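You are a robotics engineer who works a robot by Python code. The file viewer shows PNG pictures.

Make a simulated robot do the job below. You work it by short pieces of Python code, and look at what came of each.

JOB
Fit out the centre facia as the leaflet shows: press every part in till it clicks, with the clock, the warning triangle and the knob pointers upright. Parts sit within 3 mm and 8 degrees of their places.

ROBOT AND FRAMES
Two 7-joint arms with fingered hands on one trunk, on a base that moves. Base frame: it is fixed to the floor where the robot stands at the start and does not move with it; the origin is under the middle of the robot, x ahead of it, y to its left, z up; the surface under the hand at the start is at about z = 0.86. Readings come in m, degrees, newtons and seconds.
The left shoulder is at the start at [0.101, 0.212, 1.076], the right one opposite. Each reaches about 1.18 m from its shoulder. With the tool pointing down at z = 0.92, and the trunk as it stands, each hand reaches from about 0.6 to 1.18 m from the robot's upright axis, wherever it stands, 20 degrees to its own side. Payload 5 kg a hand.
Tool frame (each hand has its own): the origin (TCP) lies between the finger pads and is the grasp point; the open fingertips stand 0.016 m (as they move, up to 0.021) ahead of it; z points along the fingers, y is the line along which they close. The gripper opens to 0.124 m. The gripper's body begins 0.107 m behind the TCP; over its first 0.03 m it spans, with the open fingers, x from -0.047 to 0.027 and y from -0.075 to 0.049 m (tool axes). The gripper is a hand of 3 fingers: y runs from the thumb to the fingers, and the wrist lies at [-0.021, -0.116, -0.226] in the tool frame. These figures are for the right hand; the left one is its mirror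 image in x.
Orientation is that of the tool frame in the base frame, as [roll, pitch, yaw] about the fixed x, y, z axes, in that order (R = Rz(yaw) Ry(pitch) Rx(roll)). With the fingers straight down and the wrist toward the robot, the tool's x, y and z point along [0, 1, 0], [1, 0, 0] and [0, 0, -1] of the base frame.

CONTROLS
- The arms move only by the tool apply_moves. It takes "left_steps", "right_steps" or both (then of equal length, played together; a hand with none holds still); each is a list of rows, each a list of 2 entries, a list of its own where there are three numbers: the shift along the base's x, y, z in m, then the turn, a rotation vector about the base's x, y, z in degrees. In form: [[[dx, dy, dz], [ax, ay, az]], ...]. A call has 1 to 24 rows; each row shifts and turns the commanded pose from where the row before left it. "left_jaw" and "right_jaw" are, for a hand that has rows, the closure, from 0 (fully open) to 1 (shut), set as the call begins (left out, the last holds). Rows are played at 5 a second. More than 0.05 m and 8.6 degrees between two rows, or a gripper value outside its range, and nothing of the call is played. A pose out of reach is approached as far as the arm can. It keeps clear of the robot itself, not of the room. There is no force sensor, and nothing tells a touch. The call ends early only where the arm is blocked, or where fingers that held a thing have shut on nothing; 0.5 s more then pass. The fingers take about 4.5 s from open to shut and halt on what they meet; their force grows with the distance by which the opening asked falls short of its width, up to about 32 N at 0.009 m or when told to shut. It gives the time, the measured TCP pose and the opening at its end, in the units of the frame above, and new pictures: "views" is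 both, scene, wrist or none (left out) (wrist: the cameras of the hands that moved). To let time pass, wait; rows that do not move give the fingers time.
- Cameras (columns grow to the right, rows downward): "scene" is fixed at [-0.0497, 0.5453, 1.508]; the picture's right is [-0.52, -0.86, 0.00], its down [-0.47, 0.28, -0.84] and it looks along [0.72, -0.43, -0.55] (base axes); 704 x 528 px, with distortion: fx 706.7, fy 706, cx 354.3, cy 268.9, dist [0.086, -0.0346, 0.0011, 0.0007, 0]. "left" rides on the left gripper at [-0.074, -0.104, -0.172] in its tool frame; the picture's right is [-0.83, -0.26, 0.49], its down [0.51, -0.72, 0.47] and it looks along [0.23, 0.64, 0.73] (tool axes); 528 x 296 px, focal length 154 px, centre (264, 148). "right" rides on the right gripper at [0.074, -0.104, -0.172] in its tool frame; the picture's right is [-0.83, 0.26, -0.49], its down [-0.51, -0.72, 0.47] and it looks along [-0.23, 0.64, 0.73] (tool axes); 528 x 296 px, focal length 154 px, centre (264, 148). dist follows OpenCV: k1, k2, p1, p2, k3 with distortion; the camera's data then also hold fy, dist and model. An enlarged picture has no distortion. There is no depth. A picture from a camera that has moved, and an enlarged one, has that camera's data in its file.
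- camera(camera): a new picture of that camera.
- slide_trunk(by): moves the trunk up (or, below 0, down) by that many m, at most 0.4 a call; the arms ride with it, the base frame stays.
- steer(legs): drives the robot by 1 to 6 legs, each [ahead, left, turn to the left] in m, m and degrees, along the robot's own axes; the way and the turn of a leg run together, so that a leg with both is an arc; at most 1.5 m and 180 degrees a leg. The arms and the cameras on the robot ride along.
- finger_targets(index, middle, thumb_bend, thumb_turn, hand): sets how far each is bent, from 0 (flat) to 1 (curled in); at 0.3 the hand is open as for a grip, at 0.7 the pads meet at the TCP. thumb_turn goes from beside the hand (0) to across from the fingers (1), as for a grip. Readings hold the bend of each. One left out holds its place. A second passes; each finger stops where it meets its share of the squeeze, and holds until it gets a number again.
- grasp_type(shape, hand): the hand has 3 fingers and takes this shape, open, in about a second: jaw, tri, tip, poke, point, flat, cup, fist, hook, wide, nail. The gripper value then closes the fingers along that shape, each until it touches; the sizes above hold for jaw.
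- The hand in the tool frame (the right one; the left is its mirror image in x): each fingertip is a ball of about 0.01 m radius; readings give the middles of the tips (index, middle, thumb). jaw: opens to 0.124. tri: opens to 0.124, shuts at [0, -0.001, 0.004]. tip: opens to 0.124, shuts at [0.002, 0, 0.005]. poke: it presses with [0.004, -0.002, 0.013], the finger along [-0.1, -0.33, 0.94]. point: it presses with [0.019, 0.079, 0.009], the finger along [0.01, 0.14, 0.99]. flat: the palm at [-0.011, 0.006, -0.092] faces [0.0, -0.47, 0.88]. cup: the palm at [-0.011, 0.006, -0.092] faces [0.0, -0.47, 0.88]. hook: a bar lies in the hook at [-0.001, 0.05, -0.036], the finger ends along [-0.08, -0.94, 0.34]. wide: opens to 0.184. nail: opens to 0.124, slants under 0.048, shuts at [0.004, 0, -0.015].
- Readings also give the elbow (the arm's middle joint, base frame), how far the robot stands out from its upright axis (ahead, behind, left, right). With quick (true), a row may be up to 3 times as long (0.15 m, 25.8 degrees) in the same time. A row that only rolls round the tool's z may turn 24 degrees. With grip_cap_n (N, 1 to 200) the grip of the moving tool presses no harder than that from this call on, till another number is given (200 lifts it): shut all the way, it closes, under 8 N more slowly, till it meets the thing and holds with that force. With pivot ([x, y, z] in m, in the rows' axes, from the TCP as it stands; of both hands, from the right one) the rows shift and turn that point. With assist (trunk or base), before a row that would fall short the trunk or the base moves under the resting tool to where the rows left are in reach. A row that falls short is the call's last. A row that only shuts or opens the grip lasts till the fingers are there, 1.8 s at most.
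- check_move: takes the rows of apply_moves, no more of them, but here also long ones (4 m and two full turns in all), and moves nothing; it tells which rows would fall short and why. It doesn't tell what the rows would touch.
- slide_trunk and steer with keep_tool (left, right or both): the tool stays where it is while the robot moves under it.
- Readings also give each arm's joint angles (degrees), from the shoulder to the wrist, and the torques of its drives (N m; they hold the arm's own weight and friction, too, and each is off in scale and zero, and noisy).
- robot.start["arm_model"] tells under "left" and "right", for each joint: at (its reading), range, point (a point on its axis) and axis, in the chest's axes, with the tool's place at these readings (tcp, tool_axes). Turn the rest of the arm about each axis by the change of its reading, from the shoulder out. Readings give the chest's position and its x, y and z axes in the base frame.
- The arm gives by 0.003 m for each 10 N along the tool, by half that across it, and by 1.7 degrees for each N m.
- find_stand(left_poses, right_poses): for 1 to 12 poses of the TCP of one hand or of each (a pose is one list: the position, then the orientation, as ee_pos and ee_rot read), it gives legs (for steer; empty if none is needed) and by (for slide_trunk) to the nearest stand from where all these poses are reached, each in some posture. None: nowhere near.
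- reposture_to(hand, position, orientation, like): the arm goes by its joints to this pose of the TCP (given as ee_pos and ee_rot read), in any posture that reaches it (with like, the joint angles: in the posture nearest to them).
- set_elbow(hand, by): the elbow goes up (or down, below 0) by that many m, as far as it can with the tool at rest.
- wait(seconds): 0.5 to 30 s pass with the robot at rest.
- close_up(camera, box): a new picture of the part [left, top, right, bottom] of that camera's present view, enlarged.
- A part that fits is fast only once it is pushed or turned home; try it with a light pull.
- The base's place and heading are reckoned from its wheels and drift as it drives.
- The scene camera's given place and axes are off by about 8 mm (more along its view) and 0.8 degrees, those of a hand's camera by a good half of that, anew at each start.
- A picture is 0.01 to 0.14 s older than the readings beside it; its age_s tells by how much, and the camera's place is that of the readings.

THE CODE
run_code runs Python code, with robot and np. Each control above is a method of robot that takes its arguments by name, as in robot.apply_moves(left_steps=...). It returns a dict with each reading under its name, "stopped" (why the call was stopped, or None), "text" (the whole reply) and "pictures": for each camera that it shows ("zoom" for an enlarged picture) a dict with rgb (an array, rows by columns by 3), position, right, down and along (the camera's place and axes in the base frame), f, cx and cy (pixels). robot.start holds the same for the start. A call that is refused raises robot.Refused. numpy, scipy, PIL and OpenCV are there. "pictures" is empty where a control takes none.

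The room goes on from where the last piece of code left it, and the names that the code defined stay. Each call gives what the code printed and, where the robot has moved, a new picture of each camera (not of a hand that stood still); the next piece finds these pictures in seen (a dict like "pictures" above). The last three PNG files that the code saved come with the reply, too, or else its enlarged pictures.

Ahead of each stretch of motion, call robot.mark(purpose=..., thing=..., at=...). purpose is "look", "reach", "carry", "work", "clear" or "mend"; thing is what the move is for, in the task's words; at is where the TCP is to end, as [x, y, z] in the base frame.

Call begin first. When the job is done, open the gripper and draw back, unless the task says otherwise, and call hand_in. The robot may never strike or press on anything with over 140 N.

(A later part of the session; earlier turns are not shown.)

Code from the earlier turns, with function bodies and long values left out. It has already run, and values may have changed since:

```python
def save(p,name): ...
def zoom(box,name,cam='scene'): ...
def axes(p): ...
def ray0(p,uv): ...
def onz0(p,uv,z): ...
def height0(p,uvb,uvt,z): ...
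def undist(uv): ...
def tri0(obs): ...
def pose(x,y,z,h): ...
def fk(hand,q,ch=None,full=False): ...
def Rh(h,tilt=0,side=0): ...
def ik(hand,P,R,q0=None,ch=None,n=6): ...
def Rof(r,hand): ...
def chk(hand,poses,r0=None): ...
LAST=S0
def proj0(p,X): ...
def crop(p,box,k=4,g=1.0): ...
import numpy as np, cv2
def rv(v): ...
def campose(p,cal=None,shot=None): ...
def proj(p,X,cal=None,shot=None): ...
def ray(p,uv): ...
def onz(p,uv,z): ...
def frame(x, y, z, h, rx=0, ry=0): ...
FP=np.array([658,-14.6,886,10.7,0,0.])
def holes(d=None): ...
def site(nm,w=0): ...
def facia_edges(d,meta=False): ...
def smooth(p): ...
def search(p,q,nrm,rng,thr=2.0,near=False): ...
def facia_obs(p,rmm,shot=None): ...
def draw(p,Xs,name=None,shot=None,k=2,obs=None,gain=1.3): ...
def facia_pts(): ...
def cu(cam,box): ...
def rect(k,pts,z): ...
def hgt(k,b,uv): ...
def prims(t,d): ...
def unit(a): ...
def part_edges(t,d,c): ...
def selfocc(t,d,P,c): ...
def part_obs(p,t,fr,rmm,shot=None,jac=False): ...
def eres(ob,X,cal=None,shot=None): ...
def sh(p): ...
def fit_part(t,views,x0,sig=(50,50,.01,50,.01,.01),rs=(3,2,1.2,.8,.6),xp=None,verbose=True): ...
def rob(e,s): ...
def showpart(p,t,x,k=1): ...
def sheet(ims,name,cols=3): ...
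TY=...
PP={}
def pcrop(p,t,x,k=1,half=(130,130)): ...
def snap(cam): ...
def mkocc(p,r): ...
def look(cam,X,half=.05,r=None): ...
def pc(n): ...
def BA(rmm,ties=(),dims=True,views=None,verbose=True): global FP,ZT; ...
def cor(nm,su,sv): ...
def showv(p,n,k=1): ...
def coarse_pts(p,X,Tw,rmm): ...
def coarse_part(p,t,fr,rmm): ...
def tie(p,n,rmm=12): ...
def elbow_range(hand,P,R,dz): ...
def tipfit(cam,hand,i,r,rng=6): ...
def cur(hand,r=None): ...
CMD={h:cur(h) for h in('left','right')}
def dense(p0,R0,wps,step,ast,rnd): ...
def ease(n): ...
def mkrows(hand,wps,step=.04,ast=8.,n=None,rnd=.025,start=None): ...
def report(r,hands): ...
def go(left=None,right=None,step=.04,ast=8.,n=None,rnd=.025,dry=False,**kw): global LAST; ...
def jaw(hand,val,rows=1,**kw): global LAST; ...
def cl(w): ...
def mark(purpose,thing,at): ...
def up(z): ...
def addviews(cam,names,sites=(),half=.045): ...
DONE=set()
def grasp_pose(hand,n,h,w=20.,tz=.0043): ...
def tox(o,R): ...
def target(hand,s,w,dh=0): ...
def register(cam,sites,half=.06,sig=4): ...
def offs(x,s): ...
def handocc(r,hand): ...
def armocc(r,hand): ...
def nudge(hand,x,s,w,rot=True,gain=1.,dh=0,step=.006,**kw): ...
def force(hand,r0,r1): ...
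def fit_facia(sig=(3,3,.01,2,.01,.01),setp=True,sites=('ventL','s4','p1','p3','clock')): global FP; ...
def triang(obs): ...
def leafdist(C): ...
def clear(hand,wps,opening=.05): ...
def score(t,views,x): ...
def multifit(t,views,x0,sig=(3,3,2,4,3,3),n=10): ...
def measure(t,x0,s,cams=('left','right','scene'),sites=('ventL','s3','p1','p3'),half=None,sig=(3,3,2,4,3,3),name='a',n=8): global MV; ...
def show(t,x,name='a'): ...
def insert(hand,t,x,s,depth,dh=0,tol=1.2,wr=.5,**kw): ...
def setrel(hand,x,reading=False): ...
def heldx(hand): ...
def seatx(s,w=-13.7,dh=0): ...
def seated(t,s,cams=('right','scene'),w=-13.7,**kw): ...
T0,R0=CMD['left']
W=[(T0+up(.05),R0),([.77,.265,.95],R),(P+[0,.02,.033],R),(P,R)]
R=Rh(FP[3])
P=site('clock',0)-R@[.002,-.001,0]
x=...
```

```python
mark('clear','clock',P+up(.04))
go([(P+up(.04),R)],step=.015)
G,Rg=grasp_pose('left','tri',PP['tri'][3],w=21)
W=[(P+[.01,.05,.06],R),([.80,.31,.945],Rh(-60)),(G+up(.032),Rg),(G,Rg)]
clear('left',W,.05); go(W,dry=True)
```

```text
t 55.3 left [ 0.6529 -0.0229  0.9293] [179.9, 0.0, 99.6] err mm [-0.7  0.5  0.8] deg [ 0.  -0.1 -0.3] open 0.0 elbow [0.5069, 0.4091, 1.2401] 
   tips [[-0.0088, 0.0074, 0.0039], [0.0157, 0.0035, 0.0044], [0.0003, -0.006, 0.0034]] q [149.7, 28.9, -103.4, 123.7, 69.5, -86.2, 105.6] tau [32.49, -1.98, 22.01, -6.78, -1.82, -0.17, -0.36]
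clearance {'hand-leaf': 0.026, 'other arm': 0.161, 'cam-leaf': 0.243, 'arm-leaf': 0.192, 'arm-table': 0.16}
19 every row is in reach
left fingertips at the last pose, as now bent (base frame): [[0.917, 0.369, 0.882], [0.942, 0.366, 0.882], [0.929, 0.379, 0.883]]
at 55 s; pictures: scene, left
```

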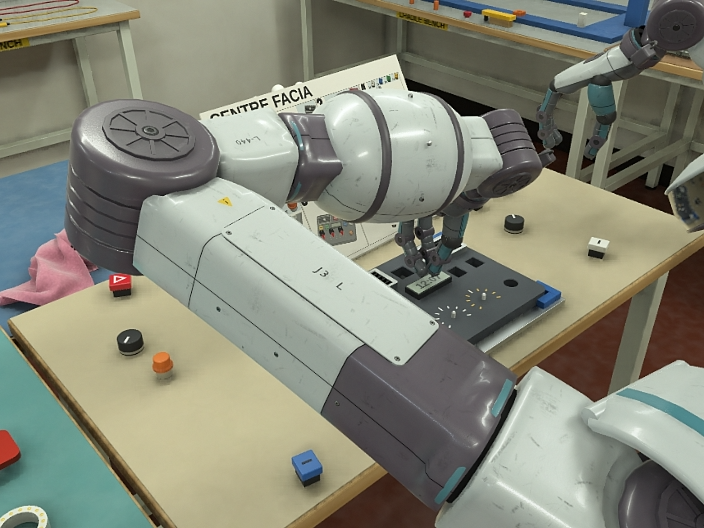

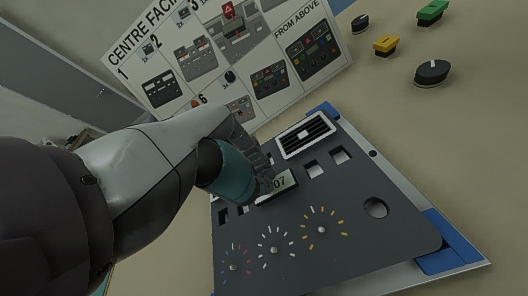

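```python
def inhand(hand,n,cam=None):
    snap(hand); p=look(hand,pc(n),.03); x=multifit(TY[n],[p],PP[n],(3,3,.3,1,.05,.05),4); T,R=cur(hand); print(n,'seen minus known',(x-PP[n]).round(1),'in tool',(R.T@(x[:3]/1000-T)*1000).round(1))
    sheet([showpart(p,TY[n],x)],'c'); return x
mark('reach','warning triangle',G)
go(W[:-1],step=.035,left_jaw=cl(.05))
x=inhand('left','tri')
seated('clock','clock',sites=('s4','p3'),name='b');
```

```text
t 59.6 left [0.9272 0.3735 0.9179] [179.7, -0.1, -17.1] err mm [-0.7  0.5 -0.3] deg [-0.3 -0.  -0. ] open 0.0487 elbow [0.5478, 0.3694, 1.113] 
   tips [[-0.0085, 0.0338, 0.0053], [0.0154, 0.0342, 0.0047], [0.0003, -0.036, 0.003]] q [131.4, 23.9, -92.6, 14.6, 126.7, -108.7, -109.3] tau [45.68, -1.8, 9.54, -2.62, 1.18, -0.48, -0.36]
 scores [81, 81, 81, 81]
tri [ 930.98  371.76  861.18 -106.96   -0.      0.  ] [(92, 92, 0.18)]
tri seen minus known [-0.6 -0.7  0.2  0.1 -0.   0. ] in tool [ 4.   0.3 56.7]
 reg right [ 0.45  0.38  0.38  0.07  0.04 -0.09] [(106, 106), (145, 144)]
 scores [252, 252, 252, 252]
clock [652.37 -21.65 874.23   9.77  -0.03  -0.07] [(144, 142, 0.12), (144, 142, 0.22)]
  >> off from clock u,v,w [  0.05   0.08 -14.24] yaw -0.1 tilt [-0.  -0.1]
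at 60 s; pictures: scene, left, c.png, b.png
```

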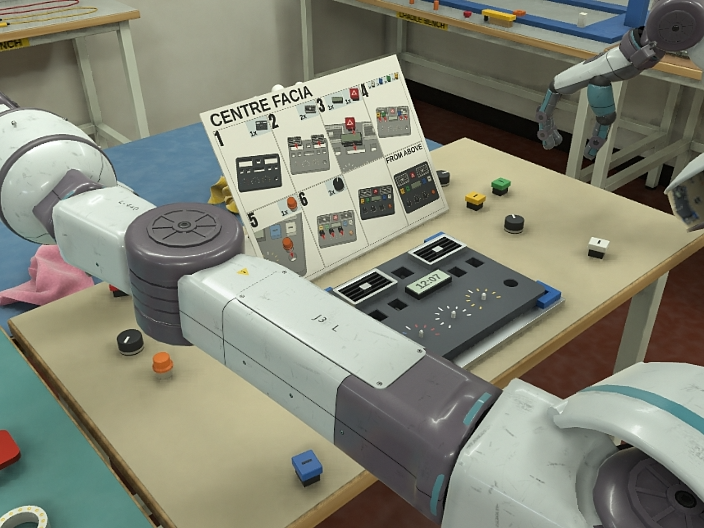

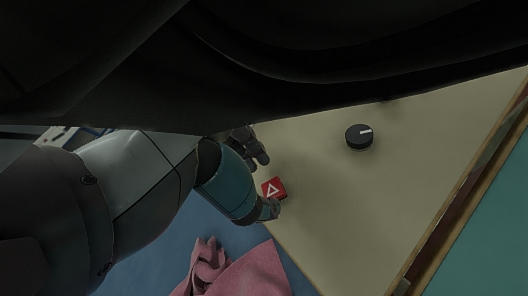

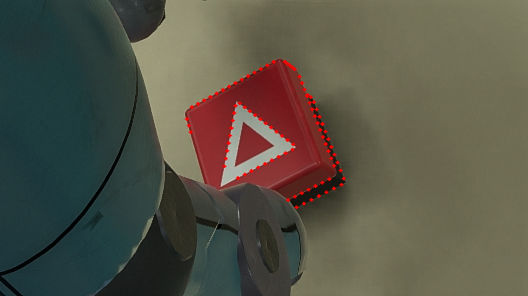

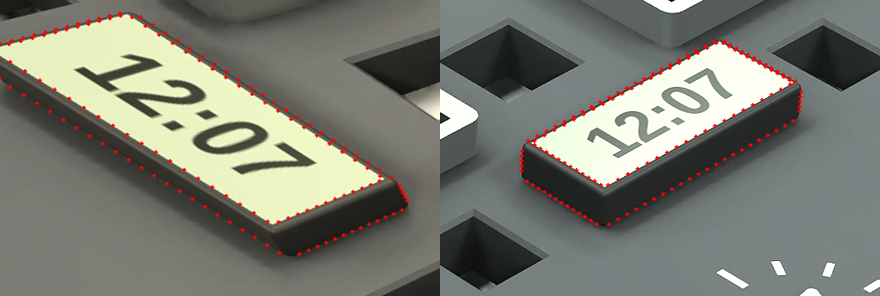

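```python
go([(G,Rg)],step=.015)
jaw('left',1,grip_cap_n=9)
x=measure('tri',PP['tri'],None,cams=('left',),sites=(),sig=(3,3,.7,3,.5,.5))
setrel('left',x,True)
P,R=target('left','tri',5); T0,R0=CMD['left']
W=[(T0+up(.04),R0),([.80,.31,.945],Rh(-60)),([.715,.12,.95],Rh(-10)),(P+[0,.01,.03],R),(P,R)]
clear('left',W,.03); go(W,dry=True)
```

```text
t 60.6 left [0.9268 0.3738 0.8852] [180.0, 0.0, -17.0] err mm [-1.1  0.8 -1. ] deg [-0.   0.   0.1] open 0.0487 elbow [0.5493, 0.3834, 1.0908] 
   tips [[-0.0085, 0.0338, 0.0053], [0.0154, 0.0342, 0.0047], [0.0003, -0.036, 0.003]] q [129.2, 25.1, -91.4, 17.2, 125.6, -106.4, -109.2] tau [45.91, 0.05, 10.79, -1.78, 1.15, -0.53, -0.39]
t 62.3 left [0.9268 0.3743 0.885 ] [180.0, -0.1, -17.0] err mm [-1.1  1.3 -1.2] deg [-0.  -0.1  0.1] open 0.0266 elbow [0.549, 0.3791, 1.0961] 
   tips [[-0.0069, 0.0198, 0.0051], [0.0158, 0.0215, 0.0047], [0.0001, -0.0275, 0.0023]] q [129.2, 25.1, -91.4, 17.2, 125.7, -106.4, -109.2] tau [46.1, -2.31, 9.4, -2.43, 1.08, -0.51, -0.39]
 scores [40, 40, 40, 40, 40, 40, 40, 40]
tri [ 933.7   374.76  861.   -109.74   -0.14   -0.8 ] [(48, 48, 0.24)]
in hand [ 6.4 -2.5 24. ]
clearance {'hand-leaf': 0.03, 'other arm': 0.164, 'cam-leaf': 0.241, 'arm-leaf': 0.192, 'arm-table': 0.16}
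19 every row is in reach
left fingertips at the last pose, as now bent (base frame): [[0.731, -0.021, 0.912], [0.728, 0.003, 0.912], [0.684, -0.023, 0.914]]
at 62 s; pictures: scene, left, a.png
```

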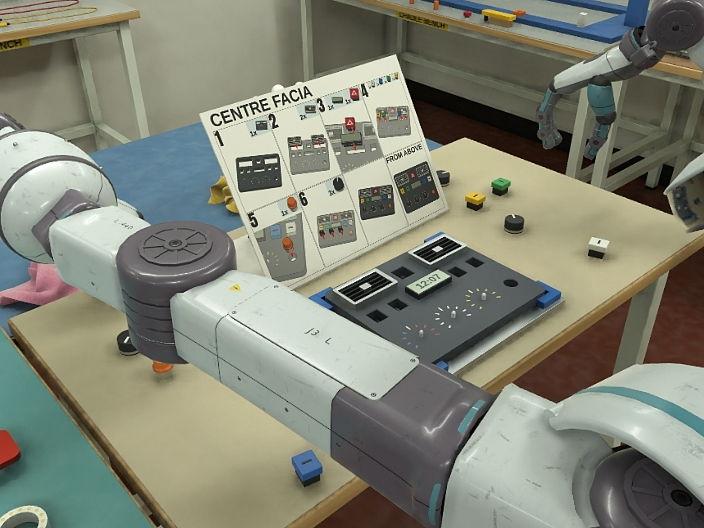

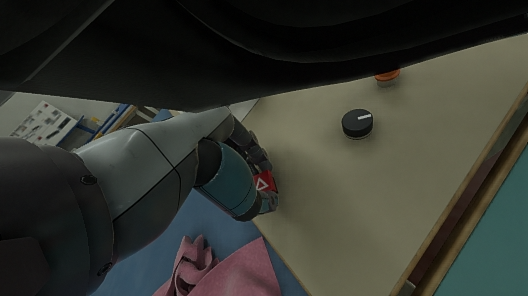

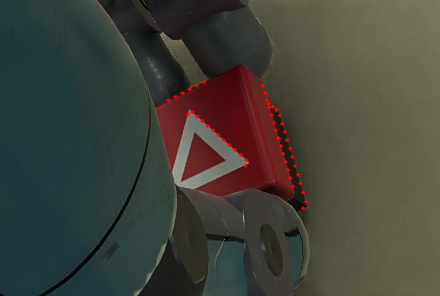

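```python
mark('carry','warning triangle',target('left','tri',-6)[0])
go(W,step=.035)
x=measure('tri',heldx('left'),'tri',sites=('s1','s4','p1','p3')); setrel('left',x)
```

```text
t 66.8 left [ 0.7096 -0.0153  0.9183] [-179.8, 0.6, 102.3] err mm [-1.6  2.2  0.7] deg [ 0.   0.3 -0.3] open 0.0254 elbow [0.5139, 0.416, 1.2053] 
   tips [[-0.0069, 0.0198, 0.0051], [0.0158, 0.0215, 0.0047], [0.0001, -0.0275, 0.0023]] q [145.1, 29.3, -101.5, 116.5, 66.7, -86.4, 101.2] tau [33.98, -0.79, 23.48, -6.72, -2.14, 0.07, -0.42]
 reg left [ 0.25 -1.04  0.51  0.05 -0.04 -0.09] [(86, 84), (117, 111)]
 reg right [-0.53  0.01 -0.6   0.06  0.01 -0.09] [(107, 104), (136, 131)]
 scores [158, 158, 158, 158, 158, 158, 158, 158]
tri [705.34 -11.   893.98   9.85   0.49   0.65] [(50, 43, 0.26), (77, 69, 0.26), (91, 79, 0.31)]
  >> off from tri u,v,w [-1.36 -1.93  5.51] yaw -0.0 tilt [0.5 0.7]
in hand [ 7.9 -4.3 23.5]
at 67 s; pictures: scene, left, a.png
```

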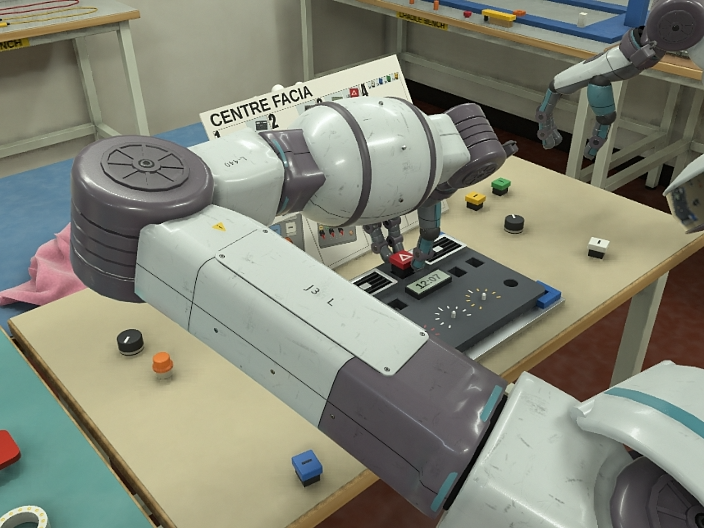

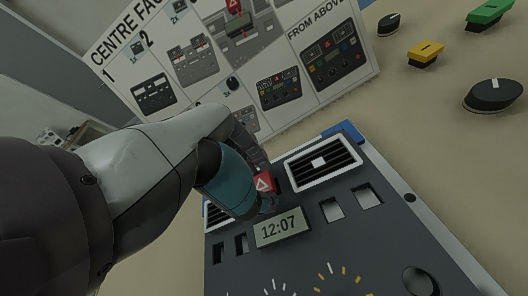

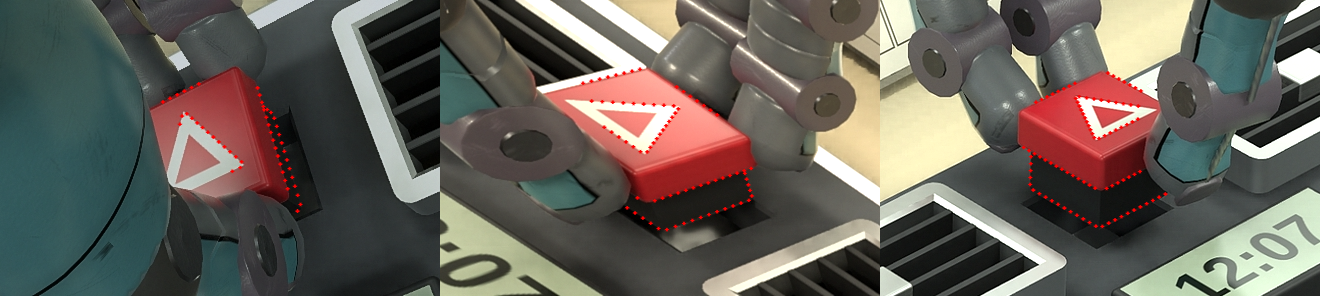

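```python
x,ok=insert('left','tri',x,'tri',5.,wr=1.,sites=('s1','s4','p1','p3'))
```

```text
t 67.4 left [ 0.7121 -0.0168  0.9143] [179.4, 1.3, 102.2] err mm [-0.9  1.5  1.2] deg [ 0.   0.  -0.4] open 0.0254 elbow [0.513, 0.4136, 1.201] 
   tips [[-0.0069, 0.0198, 0.0051], [0.0158, 0.0215, 0.0047], [0.0001, -0.0275, 0.0023]] q [144.6, 29.4, -101.7, 116.9, 65.2, -85.9, 102.1] tau [33.98, -0.63, 24.09, -6.62, -2.11, 0.09, -0.35]
 reg left [-0.25 -0.49 -0.44 -0.02 -0.08  0.01] [(86, 85), (115, 108)]
 reg right [-0.47 -0.07 -0.58  0.05  0.01 -0.09] [(107, 104), (139, 134)]
 scores [151, 151, 151, 151]
tri [707.51 -12.23 889.03   9.76  -0.04  -0.05] [(49, 41, 0.22), (76, 65, 0.22), (92, 75, 0.31)]
  >> off from tri u,v,w [ 0.22 -0.01  0.56] yaw -0.1 tilt [-0. -0.]
in hand [ 7.7 -4.3 23.9]
t 68.1 left [ 0.7119 -0.0172  0.9066] [179.5, 1.3, 102.2] err mm [-1.1  0.9 -1. ] deg [-0.   0.1 -0.4] open 0.0254 elbow [0.5168, 0.4162, 1.194] 
   tips [[-0.0069, 0.0198, 0.0051], [0.0158, 0.0215, 0.0047], [0.0001, -0.0275, 0.0023]] q [144.1, 29.4, -101.9, 117.0, 64.6, -85.8, 102.4] tau [34.96, -1.86, 22.15, -5.86, -2.16, 0.15, -0.21]
 reg left [-0.42 -0.18 -1.76  0.04 -0.    0.03] [(84, 83), (114, 108)]
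 reg right [-0.51 -0.03 -0.6   0.05  0.01 -0.08] [(108, 103), (139, 135)]
 scores [137, 137, 137, 137]
tri [707.19 -12.13 882.7    9.94  -0.04   0.29] [(35, 32, 0.25), (62, 56, 0.23), (74, 71, 0.16)]
  >> off from tri u,v,w [ 0.07 -0.31 -5.77] yaw 0.1 tilt [-0.   0.3]
in hand [ 7.7 -4.7 24.7]
at 68 s; pictures: scene, left, a.png
```

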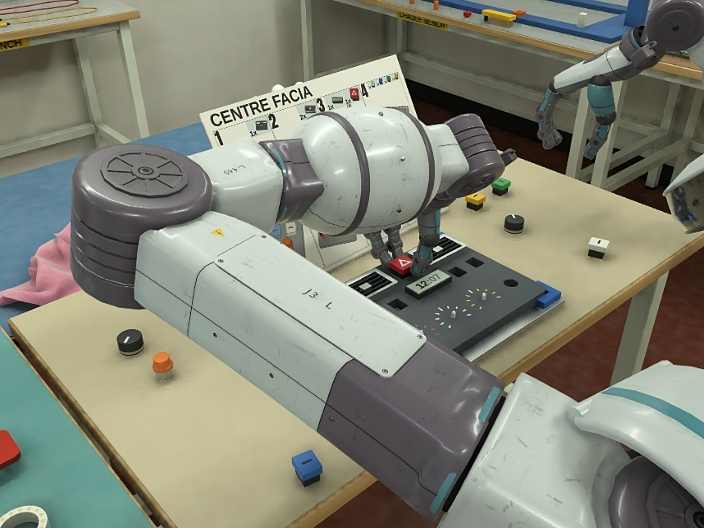

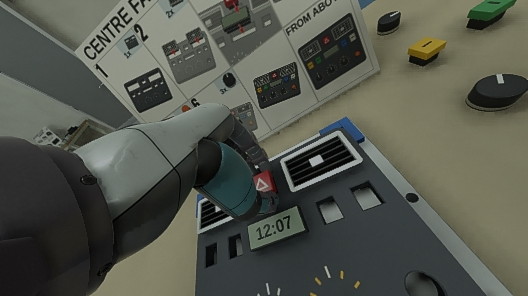

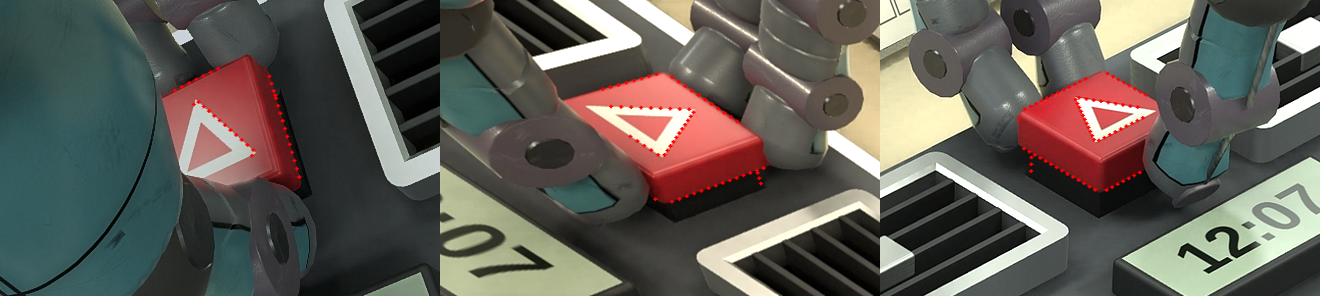

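```python
def press(hand,t,s,thing,h,off,rel,wcmd=18,wup=32,**kw):
    global P,R
    R=Rh(h); P=site(s,0)-R@np.r_[off,0]/1000
    mark('work',thing,P+up(.025))
    if rel: jaw(hand,cl(rel))
    DONE.add(s)
    go(**{hand:[(CMD[hand][0]+up(.005),CMD[hand][1]),(P+up(wup/1000),R)]},step=.012)
    x=seated(t,s,**kw)
    if abs(x[2]-FP[2]+13.2)>1.3: print('NOT DOWN'); return x
    jaw(hand,1)
    r0=LAST; go(**{hand:[(P+up(wcmd/1000),R)]},step=.005); force(hand,r0,LAST)
    return seated(t,s,**kw)
x=press('left','tri','tri','warning triangle',FP[3]+2,(4.5,-2),.038,sites=('s4','p3'))
```

```text
t 69.5 left [ 0.7119 -0.0172  0.9071] [179.4, 1.3, 102.2] err mm [-1.1  0.9 -0.5] deg [ 0.   0.  -0.4] open 0.0379 elbow [0.5168, 0.4162, 1.194] 
   tips [[-0.0083, 0.028, 0.0049], [0.016, 0.0273, 0.0045], [0.0002, -0.0311, 0.0049]] q [144.1, 29.4, -101.9, 117.0, 64.6, -85.8, 102.4] tau [34.4, -1.98, 23.07, -5.68, -2.08, 0.11, -0.33]
t 70.3 left [ 0.711  -0.0137  0.9204] [180.0, 0.1, 101.7] err mm [ 0.6  2.3 -0.1] deg [-0.1 -0.  -0.2] open 0.038 elbow [0.5144, 0.4132, 1.2055] 
   tips [[-0.0088, 0.0293, 0.0049], [0.016, 0.0273, 0.0045], [-0.0002, -0.0304, 0.0041]] q [145.5, 29.2, -101.7, 116.5, 66.9, -86.3, 100.6] tau [34.17, -1.6, 23.82, -7.21, -1.92, 0.04, -0.52]
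 reg right [-0.47  0.02 -0.7   0.06  0.01 -0.08] [(106, 104), (139, 137)]
 scores [132, 132, 132, 132]
tri [707.32 -12.07 875.49  10.01  -0.11   0.32] [(81, 80, 0.27), (83, 83, 0.27)]
  >> off from tri u,v,w [  0.02  -0.17 -12.98] yaw 0.1 tilt [-0.1  0.3]
t 72.2 left [ 0.7112 -0.0138  0.9203] [180.0, 0.1, 101.7] err mm [ 0.8  2.2 -0.2] deg [-0.1 -0.  -0.2] open 0.0 elbow [0.5144, 0.4132, 1.2055] 
   tips [[-0.0073, 0.0074, 0.0056], [0.0162, 0.0068, 0.0045], [0.0005, -0.0079, 0.0041]] q [145.5, 29.2, -101.7, 116.5, 66.9, -86.3, 100.6] tau [33.5, -1.09, 22.85, -5.71, -1.98, 0.05, -0.41]
t 74.0 left [ 0.7098 -0.015   0.9152] [179.7, 0.5, 102.0] err mm [-0.6  1.   8.7] deg [-0.4 -0.4  0.1] open 0.0 elbow [0.5191, 0.4155, 1.2022] 
   tips [[-0.0091, 0.0086, 0.005], [0.0149, 0.0033, 0.0036], [-0.0003, -0.0059, 0.0028]] q [144.8, 29.2, -101.8, 116.6, 65.9, -86.2, 101.2] tau [25.19, -4.62, 13.07, -4.58, 0.44, 0.91, -0.58]
  force on thing about [  0.  -3. -18.]
 reg right [ 0.61  0.86 -0.35  0.05  0.1  -0.08] [(104, 103), (135, 132)]
 scores [86, 86, 86, 86]
tri [707.58 -11.89 874.4    9.92   0.6   -0.35] [(47, 47, 0.19), (61, 54, 0.16)]
  >> off from tri u,v,w [ -0.11   0.11 -14.07] yaw 0.1 tilt [ 0.6 -0.3]
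at 74 s; pictures: scene, left, a.png
```

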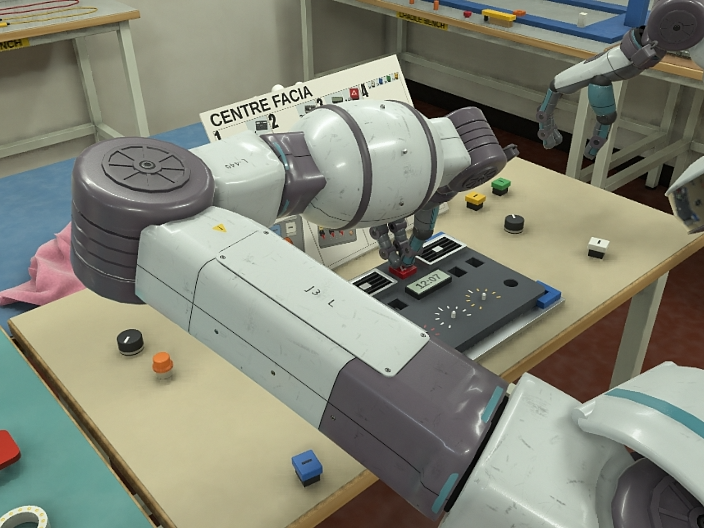

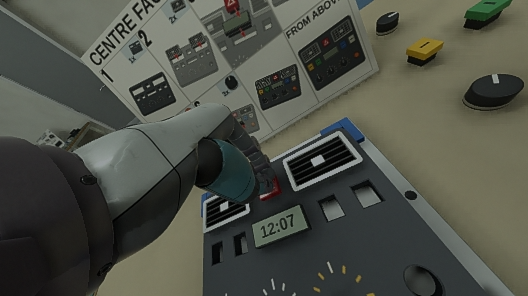

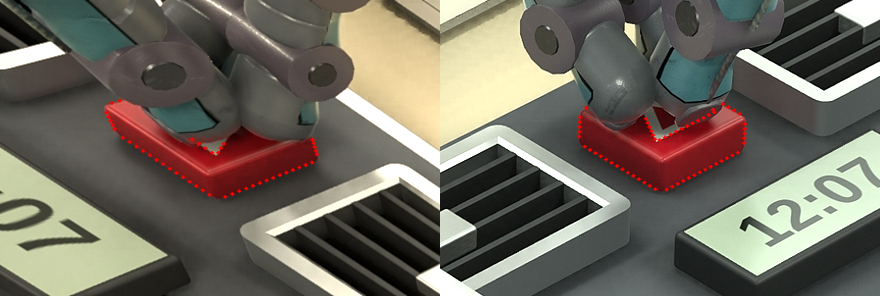

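```python
mark('clear','warning triangle',P+up(.04))
go([(P+up(.04),R)],step=.015)
G,Rg=grasp_pose('left','blu',PP['blu'][3]-90,w=21.7); G=G+Rg@[.001,0,0]
W=[(P+[-.03,.04,.06],Rh(0)),(G+up(.05),Rg),(G+up(.028),Rg),(G,Rg)]
clear('left',W,.05); go(W,dry=True)
```

```text
t 75.0 left [ 0.7102 -0.0154  0.9274] [180.0, 0.0, 101.8] err mm [-0.2  0.6 -1.1] deg [ 0.  -0.  -0.1] open 0.0 elbow [0.513, 0.4167, 1.2104] 
   tips [[-0.0091, 0.0086, 0.005], [0.0149, 0.0033, 0.0036], [0.0004, -0.0046, 0.0031]] q [145.9, 29.2, -101.2, 116.3, 67.5, -86.7, 100.2] tau [34.33, -2.29, 22.91, -7.18, -1.98, 0.06, -0.37]
clearance {'hand-leaf': 0.082, 'other arm': 0.161, 'cam-leaf': 0.287, 'arm-leaf': 0.259, 'arm-table': 0.15}
17 every row is in reach
left fingertips at the last pose, as now bent (base frame): [[0.437, 0.292, 0.882], [0.463, 0.295, 0.883], [0.447, 0.307, 0.884]]
at 76 s; pictures: scene, left
```

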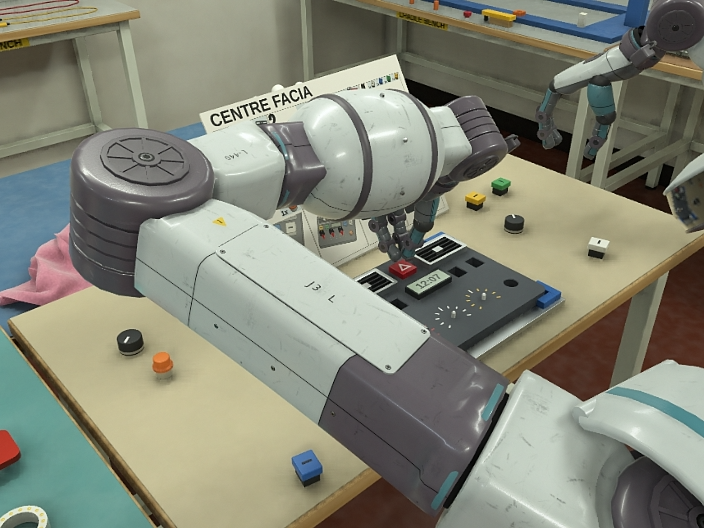

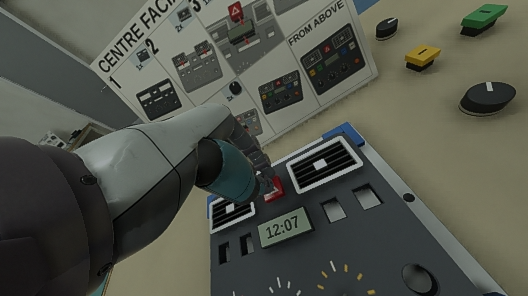

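```python
mark('reach','blue switch',G)
go(W[:-1],step=.035,left_jaw=cl(.044))
x=inhand('left','blu')
fit_facia()
seated('tri','tri',sites=('s4','p3'),name='b');
```

```text
t 79.2 left [0.4464 0.302  0.9138] [-179.7, 0.0, -3.3] err mm [-0.6  2.  -1.1] deg [ 0.3 -0.  -0.3] open 0.043 elbow [0.1328, 0.6912, 1.079] 
   tips [[-0.0089, 0.0315, 0.005], [0.0161, 0.0303, 0.0053], [0.0005, -0.0335, 0.0032]] q [140.3, 90.5, -94.0, 133.6, 125.1, -73.5, -52.1] tau [12.88, -9.59, 20.0, -3.3, 1.11, 1.06, -0.33]
 scores [69, 69, 69, 69]
sw [448.56 299.22 860.84  -2.94  -0.    -0.  ] [(76, 74, 0.08)]
blu seen minus known [-1.2 -1.2 -0.1  0.1 -0.  -0. ] in tool [ 2.3  2.9 52.9]
facia [652.28 -21.62 888.47   9.87   0.    -0.  ] change [-0. -0.  0.  0.  0. -0.] 779 735
 reg right [-0.68 -0.38 -0.49  0.15 -0.   -0.05] [(107, 106), (144, 144)]
 scores [164, 164, 164, 164]
tri [707.4  -12.   874.28   9.9    0.07   0.19] [(99, 99, 0.16), (99, 99, 0.28)]
  >> off from tri u,v,w [ -0.03  -0.08 -14.19] yaw 0.0 tilt [0.1 0.2]
at 79 s; pictures: scene, left, c.png, b.png
```

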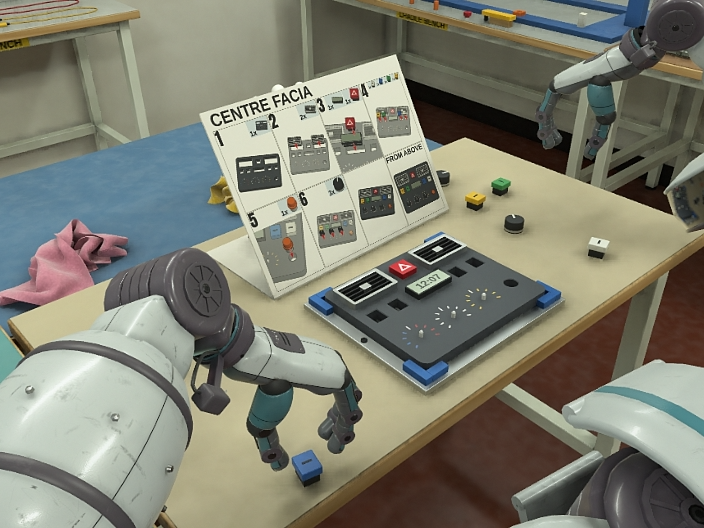

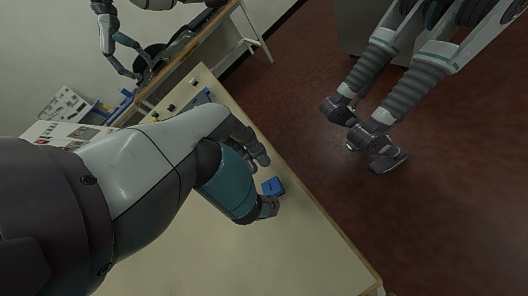

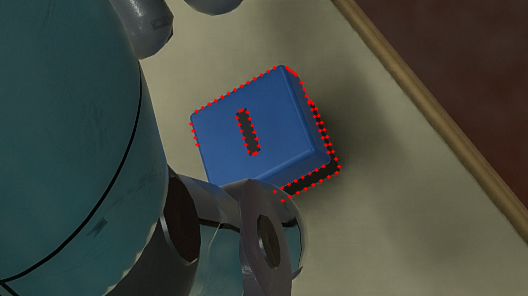

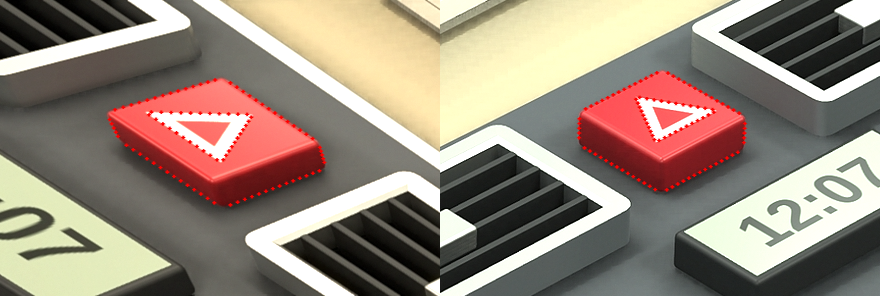

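```python
def pick(hand,n,want,cap=8,down_only=False):
    snap(hand); p=look(hand,pc(n),.03); x=multifit(TY[n],[p],PP[n],(3,3,.8,1,.1,.1),4); T,R=cur(hand); rel=R.T@(x[:3]/1000-T); print('in tool',(rel*1000).round(1))
    P0,R0=CMD[hand]; d=R0@(rel-np.array(want)/1000); print('move',(d*1000).round(1)); assert np.linalg.norm(d[:2])<.007
    sheet([showpart(p,TY[n],x)],'c')
    go(**{hand:[(P0+d*[1,1,.4],R0),(P0+d,R0)]},step=.012)
    snap(hand); p=look(hand,pc(n),.03); x=multifit(TY[n],[p],PP[n],(3,3,.8,1,.1,.1),4); T,R=cur(hand); print('in tool',(R.T@(x[:3]/1000-T)*1000).round(1))
    if down_only: return x
    return shut(hand,n,x,cap)
def shut(hand,n,x,cap):
    jaw(hand,1,grip_cap_n=cap)
    x=measure(TY[n],x,None,cams=(hand,),sites=(),sig=(3,3,.7,4,1,1)); setrel(hand,x,True); return x
x=pick('left','blu',(3.,-1.5,25.7))
P,R=target('left','s3',6); T0,R0=CMD['left']
W=[(T0+up(.055),R0),(P+[-.01,.02,.03],R),(P,R)]
clear('left',W,.03); go(W,dry=True)
```

```text
scores [70, 70, 70, 70]
sw [448.62 299.1  860.63  -2.95  -0.02  -0.01] [(76, 74, 0.07)]
in tool [ 2.4  3.  53.2]
move [ -0.9  -4.5 -27.5]
t 80.3 left [0.445  0.2966 0.8866] [-179.7, 0.1, -3.3] err mm [-1.2  1.1 -0.9] deg [ 0.3  0.1 -0.3] open 0.043 elbow [0.1334, 0.6924, 1.0797] 
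   tips [[-0.0089, 0.0315, 0.005], [0.0161, 0.0303, 0.0053], [0.0005, -0.0335, 0.0032]] q [137.6, 90.5, -95.2, 134.5, 122.6, -70.7, -53.0] tau [13.07, -6.96, 20.0, -2.06, 1.28, 1.05, -0.41]
 scores [55, 55, 55, 55]
sw [449.92 299.32 861.15  -2.99  -0.01  -0.02] [(60, 60, 0.16)]
in tool [ 4.8 -2.9 25.5]
t 82.0 left [0.4449 0.2965 0.8862] [-179.7, 0.1, -3.3] err mm [-1.3  1.  -1.3] deg [ 0.3  0.1 -0.3] open 0.0202 elbow [0.1302, 0.6882, 1.0779] 
   tips [[-0.0078, 0.0189, 0.0045], [0.0159, 0.0199, 0.0054], [0.0008, -0.0223, 0.0037]] q [137.5, 90.5, -95.2, 134.6, 122.6, -70.6, -53.0] tau [12.75, -6.95, 19.88, -2.45, 1.2, 0.79, -0.41]
 scores [29, 29, 29, 29, 17, 16, 15, 15]
sw [450.18 296.23 861.34  -3.52   0.43  -0.31] [(34, 31, 0.1)]
in hand [ 5.3  0.1 24.8]
clearance {'hand-leaf': 0.159, 'other arm': 0.21, 'cam-leaf': 0.308, 'arm-leaf': 0.209, 'arm-table': 0.151}
15 every row is in reach
left fingertips at the last pose, as now bent (base frame): [[0.653, -0.107, 0.913], [0.677, -0.104, 0.913], [0.655, -0.065, 0.914]]
at 82 s; pictures: scene, left, c.png, a.png
```

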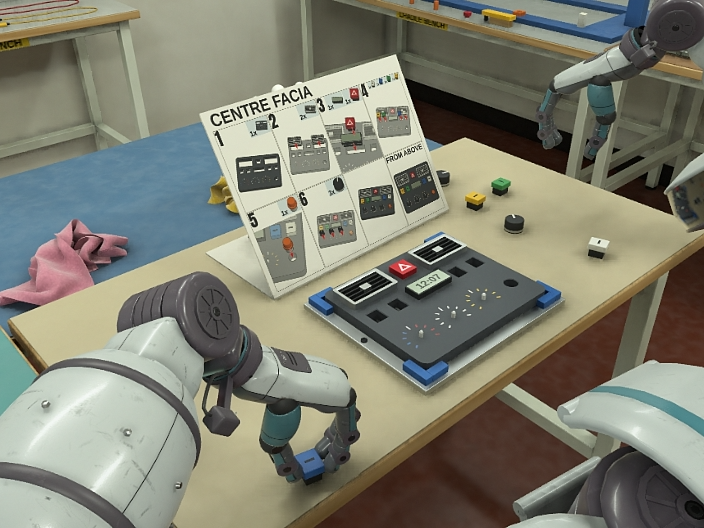

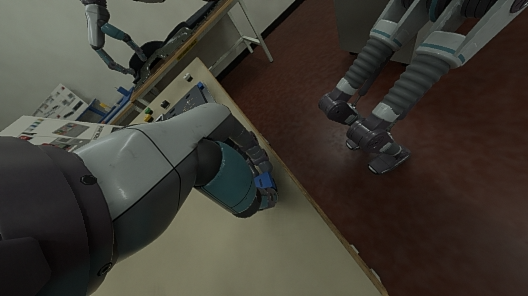

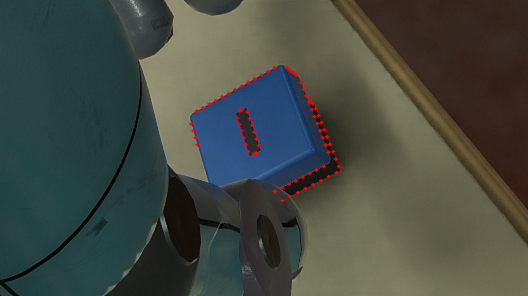

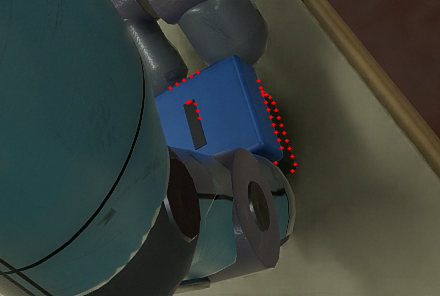

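```python
mark('carry','blue switch',target('left','s3',-3)[0])
go(W,step=.035)
x=measure('sw',heldx('left'),'s3',sites=('li','s4','p2','p3')); setrel('left',x)
```

```text
t 85.8 left [ 0.6566 -0.0858  0.9191] [-179.9, 0.3, 9.7] err mm [-1.9  1.7 -0.2] deg [ 0.3 -0.  -0.4] open 0.0201 elbow [0.5034, 0.4421, 1.183] 
   tips [[-0.0078, 0.0189, 0.0045], [0.0159, 0.0199, 0.0054], [0.0008, -0.0223, 0.0037]] q [142.8, 33.3, -100.8, 109.3, 107.4, -47.4, -8.4] tau [34.23, -0.75, 24.6, -5.8, 0.13, 1.88, -0.41]
 reg left [-1.76 -0.17 -0.24 -0.12 -0.11  0.02] [(63, 59), (59, 55), (48, 42), (87, 80)]
 reg right [-0.73 -0.55 -0.63  0.13  0.01 -0.07] [(97, 91), (69, 62), (106, 99)]
 scores [64, 64, 64, 64, 64, 64, 40, 33]
sw [662.54 -84.23 893.08   9.66   0.8   -0.46] [(32, 31, 0.17), (14, 13, 0.23), (43, 32, 0.34)]
  >> off from s3 u,v,w [-2.64 -0.62  4.62] yaw -0.2 tilt [ 0.8 -0.5]
in hand [ 4.7 -2.5 26.2]
at 86 s; pictures: scene, left, a.png
```

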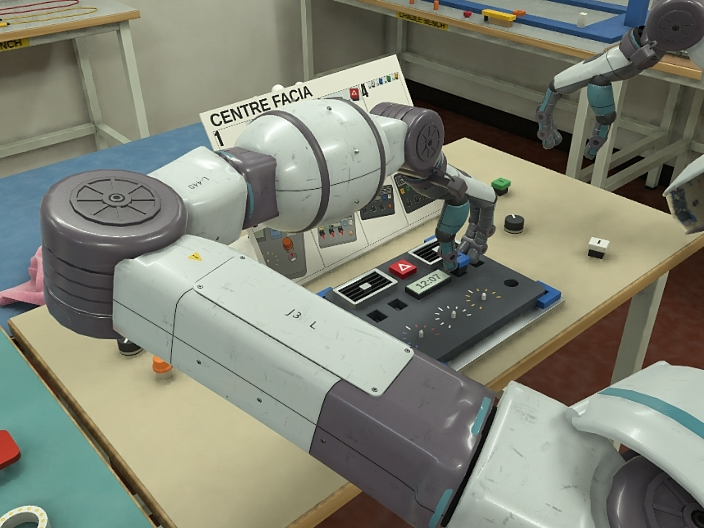

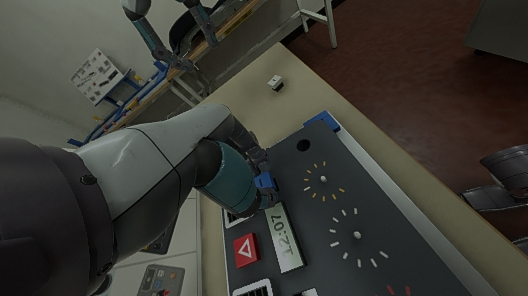

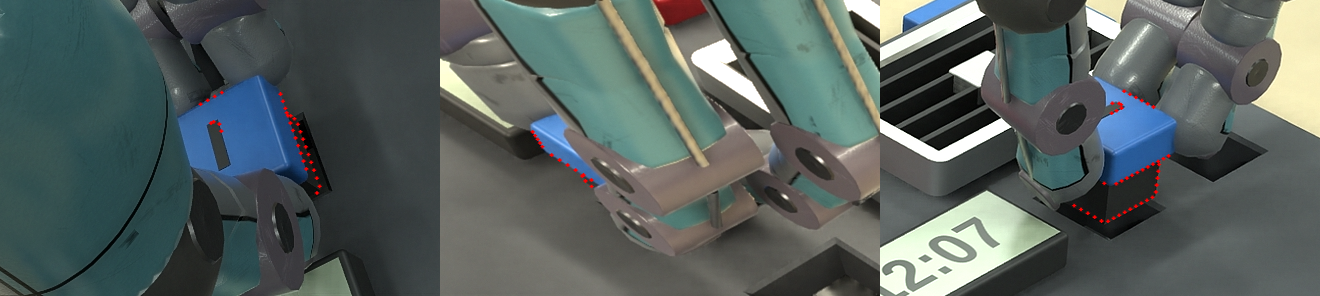

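```python
def mkocc(p,r):
    S=[(c,a-.004) for c,a in handocc(r,'left')+handocc(r,'right')]+sum([armocc(r,h) for h in('left','right') if h!=p['cam']],[]); C=np.array([s[0] for s in S]); rad=np.array([s[1] for s in S])
    def occ(X):
        o=campose(p)[0]; D=X-o; L=np.linalg.norm(D,axis=1); D=D/L[:,None]; t=np.clip(D@(C-o).T,0,L[:,None]); return (np.linalg.norm(o+t[...,None]*D[:,None]-C,axis=2)<rad).any(1)
    return occ
x=measure('sw',x,'s3',sites=('li','s4','p2','p3'),n=4)
x,ok=insert('left','sw',x,'s3',3.5,wr=1.,tol=1.,sites=('li','s4','p2','p3'))
sheet([MV[-1]['rgb']],'b')
```

```text
reg left [-1.88  0.   -0.12 -0.08 -0.07 -0.02] [(74, 67), (72, 61), (51, 42), (94, 85)]
 reg right [-0.7  -0.54 -0.61  0.14  0.   -0.07] [(104, 92), (78, 68), (118, 102)]
 scores [90, 90, 90, 89]
sw [662.54 -84.21 892.9    9.87   0.78  -0.35] [(60, 51, 0.19), (28, 17, 0.27), (69, 44, 0.38)]
  >> off from s3 u,v,w [-2.65 -0.62  4.44] yaw 0.0 tilt [ 0.8 -0.4]
t 86.5 left [ 0.6606 -0.0884  0.9146] [179.4, 1.0, 10.2] err mm [ 0.9  1.2 -1.4] deg [0.2 0.2 0.1] open 0.0201 elbow [0.5087, 0.4435, 1.1782] 
   tips [[-0.0078, 0.0189, 0.0045], [0.0159, 0.0199, 0.0054], [0.0008, -0.0223, 0.0037]] q [142.0, 33.4, -100.7, 109.1, 107.3, -46.6, -8.1] tau [34.36, -1.89, 25.63, -6.18, 0.31, 1.72, -0.39]
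 reg left [-1.41  0.35  0.51 -0.06 -0.09 -0.04] [(77, 71), (74, 65), (51, 43), (97, 90)]
 reg right [-0.7  -0.46 -0.47  0.14 -0.01 -0.05] [(102, 90), (80, 66), (119, 106)]
 scores [94, 94, 94, 94]
sw [664.07 -86.64 888.09  10.14  -0.06   0.25] [(65, 49, 0.21), (35, 23, 0.22), (72, 45, 0.48)]
  >> off from s3 u,v,w [ 0.    0.48 -0.37] yaw 0.3 tilt [-0.1  0.3]
in hand [ 5.2 -2.6 27.8]
t 87.1 left [ 0.6589 -0.0893  0.9114] [179.4, 1.0, 10.2] err mm [-0.5  0.4 -1.4] deg [0.2 0.2 0.1] open 0.0201 elbow [0.5073, 0.4454, 1.1768] 
   tips [[-0.0078, 0.0189, 0.0045], [0.0159, 0.0199, 0.0054], [0.0008, -0.0223, 0.0037]] q [141.9, 33.3, -100.8, 109.2, 107.0, -46.4, -8.0] tau [34.58, -1.2, 25.1, -5.32, 0.48, 1.79, -0.37]
 reg left [-0.41 -0.48  0.44 -0.02 -0.07  0.02] [(70, 64), (73, 63), (52, 44), (100, 88)]
 reg right [-0.68 -0.63 -0.51  0.12  0.01 -0.08] [(97, 88), (73, 63), (111, 97)]
 scores [79, 79, 79, 79]
sw [663.65 -87.06 885.79  10.31   0.27  -0.05] [(46, 40, 0.21), (26, 18, 0.16), (48, 41, 0.23)]
  >> off from s3 u,v,w [ 0.35 -0.01 -2.67] yaw 0.4 tilt [ 0.3 -0.1]
in hand [ 5.1 -2.2 26.9]
at 87 s; pictures: scene, left, a.png, b.png
```

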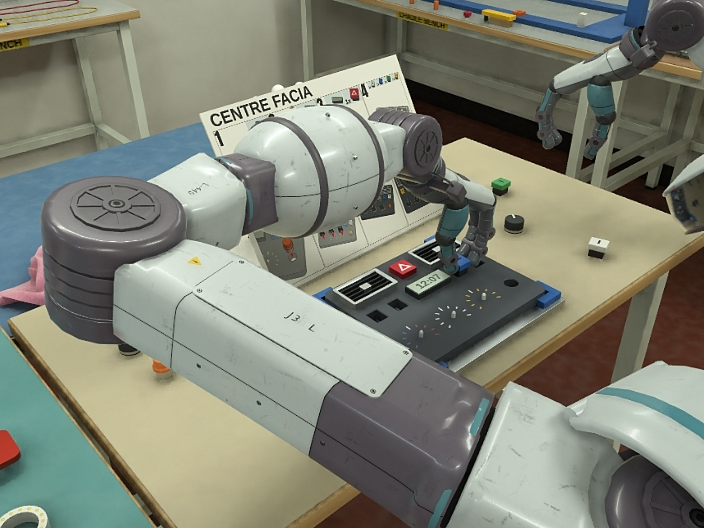

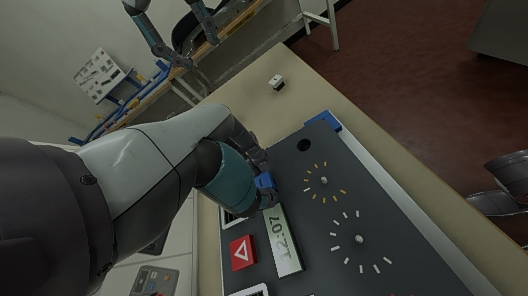

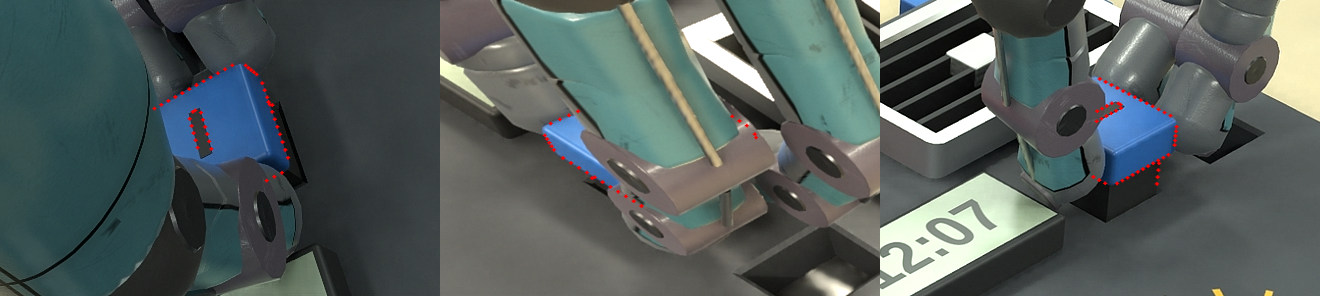

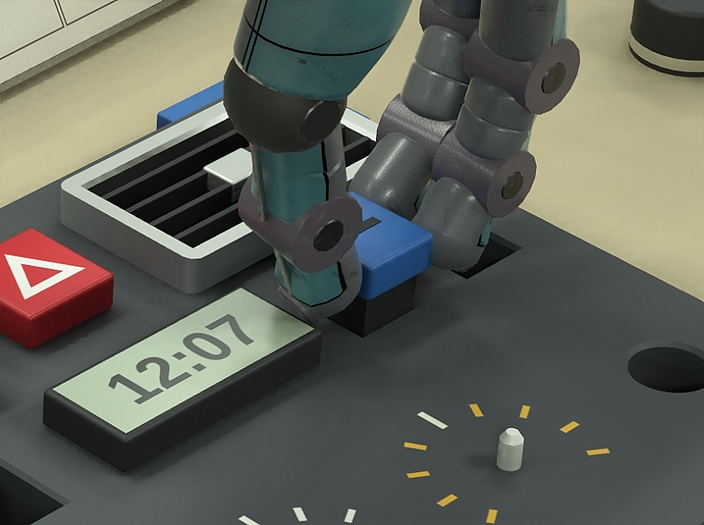

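```python
x=press('left','sw','s3','blue switch',FP[3]-90,(3.5,-2),.031,sites=('li','p3'),cams=('left','scene'),wcmd=18.5)
```

```text
t 88.5 left [ 0.6594 -0.0904  0.9112] [179.4, 1.0, 10.2] err mm [ 0.  -0.7 -1.6] deg [0.2 0.2 0.1] open 0.0297 elbow [0.5073, 0.4454, 1.1768] 
   tips [[-0.0079, 0.025, 0.0064], [0.0155, 0.0245, 0.0056], [0.0009, -0.0262, 0.0025]] q [141.9, 33.3, -100.7, 109.1, 107.0, -46.4, -8.0] tau [35.69, -1.36, 23.58, -5.83, -0.01, 0.55, -0.33]
t 89.2 left [ 0.66   -0.0883  0.9178] [180.0, 0.2, 9.8] err mm [-0.5  1.  -2.7] deg [-0.   0.2 -0.1] open 0.0313 elbow [0.5083, 0.4422, 1.183] 
   tips [[-0.0079, 0.025, 0.0064], [0.0155, 0.0245, 0.0056], [0.0, -0.0324, 0.0042]] q [142.5, 33.0, -100.4, 108.8, 107.2, -47.6, -8.4] tau [35.01, -2.39, 24.45, -6.04, 0.32, 1.65, -0.36]
 reg left [-0.21 -0.35  0.35 -0.01  0.    0.01] [(78, 71), (96, 91)]
 scores [63, 63, 63, 63]
sw [663.64 -86.79 874.57   9.35  -0.24   0.27] [(56, 50, 0.37), (60, 45, 0.72)]
  >> off from s3 u,v,w [  0.08   0.02 -13.89] yaw -0.5 tilt [-0.2  0.3]
t 90.9 left [ 0.6605 -0.0888  0.919 ] [180.0, 0.2, 9.7] err mm [ 0.   0.5 -1.5] deg [-0.   0.2 -0.2] open 0.0 elbow [0.5081, 0.4442, 1.1831] 
   tips [[-0.0089, 0.0061, 0.0047], [0.0155, 0.0051, 0.0047], [-0.0005, -0.01, 0.004]] q [142.5, 33.0, -100.4, 108.8, 107.2, -47.6, -8.4] tau [35.04, -2.8, 24.38, -5.43, 0.38, 1.71, -0.34]
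t 92.3 left [ 0.6593 -0.0871  0.914 ] [-179.9, -0.1, 9.9] err mm [-1.2  2.2  7. ] deg [ 0.1 -0.1  0. ] open 0.0 elbow [0.5059, 0.4423, 1.1803] 
   tips [[-0.009, 0.0045, 0.0048], [0.0155, 0.0041, 0.0034], [0.0007, -0.0079, 0.0025]] q [141.9, 32.9, -101.0, 108.9, 106.3, -46.9, -8.3] tau [27.24, -5.47, 14.16, -2.15, -0.24, 0.15, -0.54]
  force on thing about [ -0.  -2. -17.]
 reg left [-0.73  0.27 -0.07 -0.1  -0.01  0.01] [(69, 67), (91, 87)]
 scores [45, 45, 45, 45]
sw [663.83 -87.04 873.66   8.8   -0.94   0.18] [(32, 30, 0.47), (44, 37, 0.42)]
  >> off from s3 u,v,w [  0.36   0.17 -14.8 ] yaw -1.1 tilt [-0.9  0.2]
at 92 s; pictures: scene, left, a.png
```

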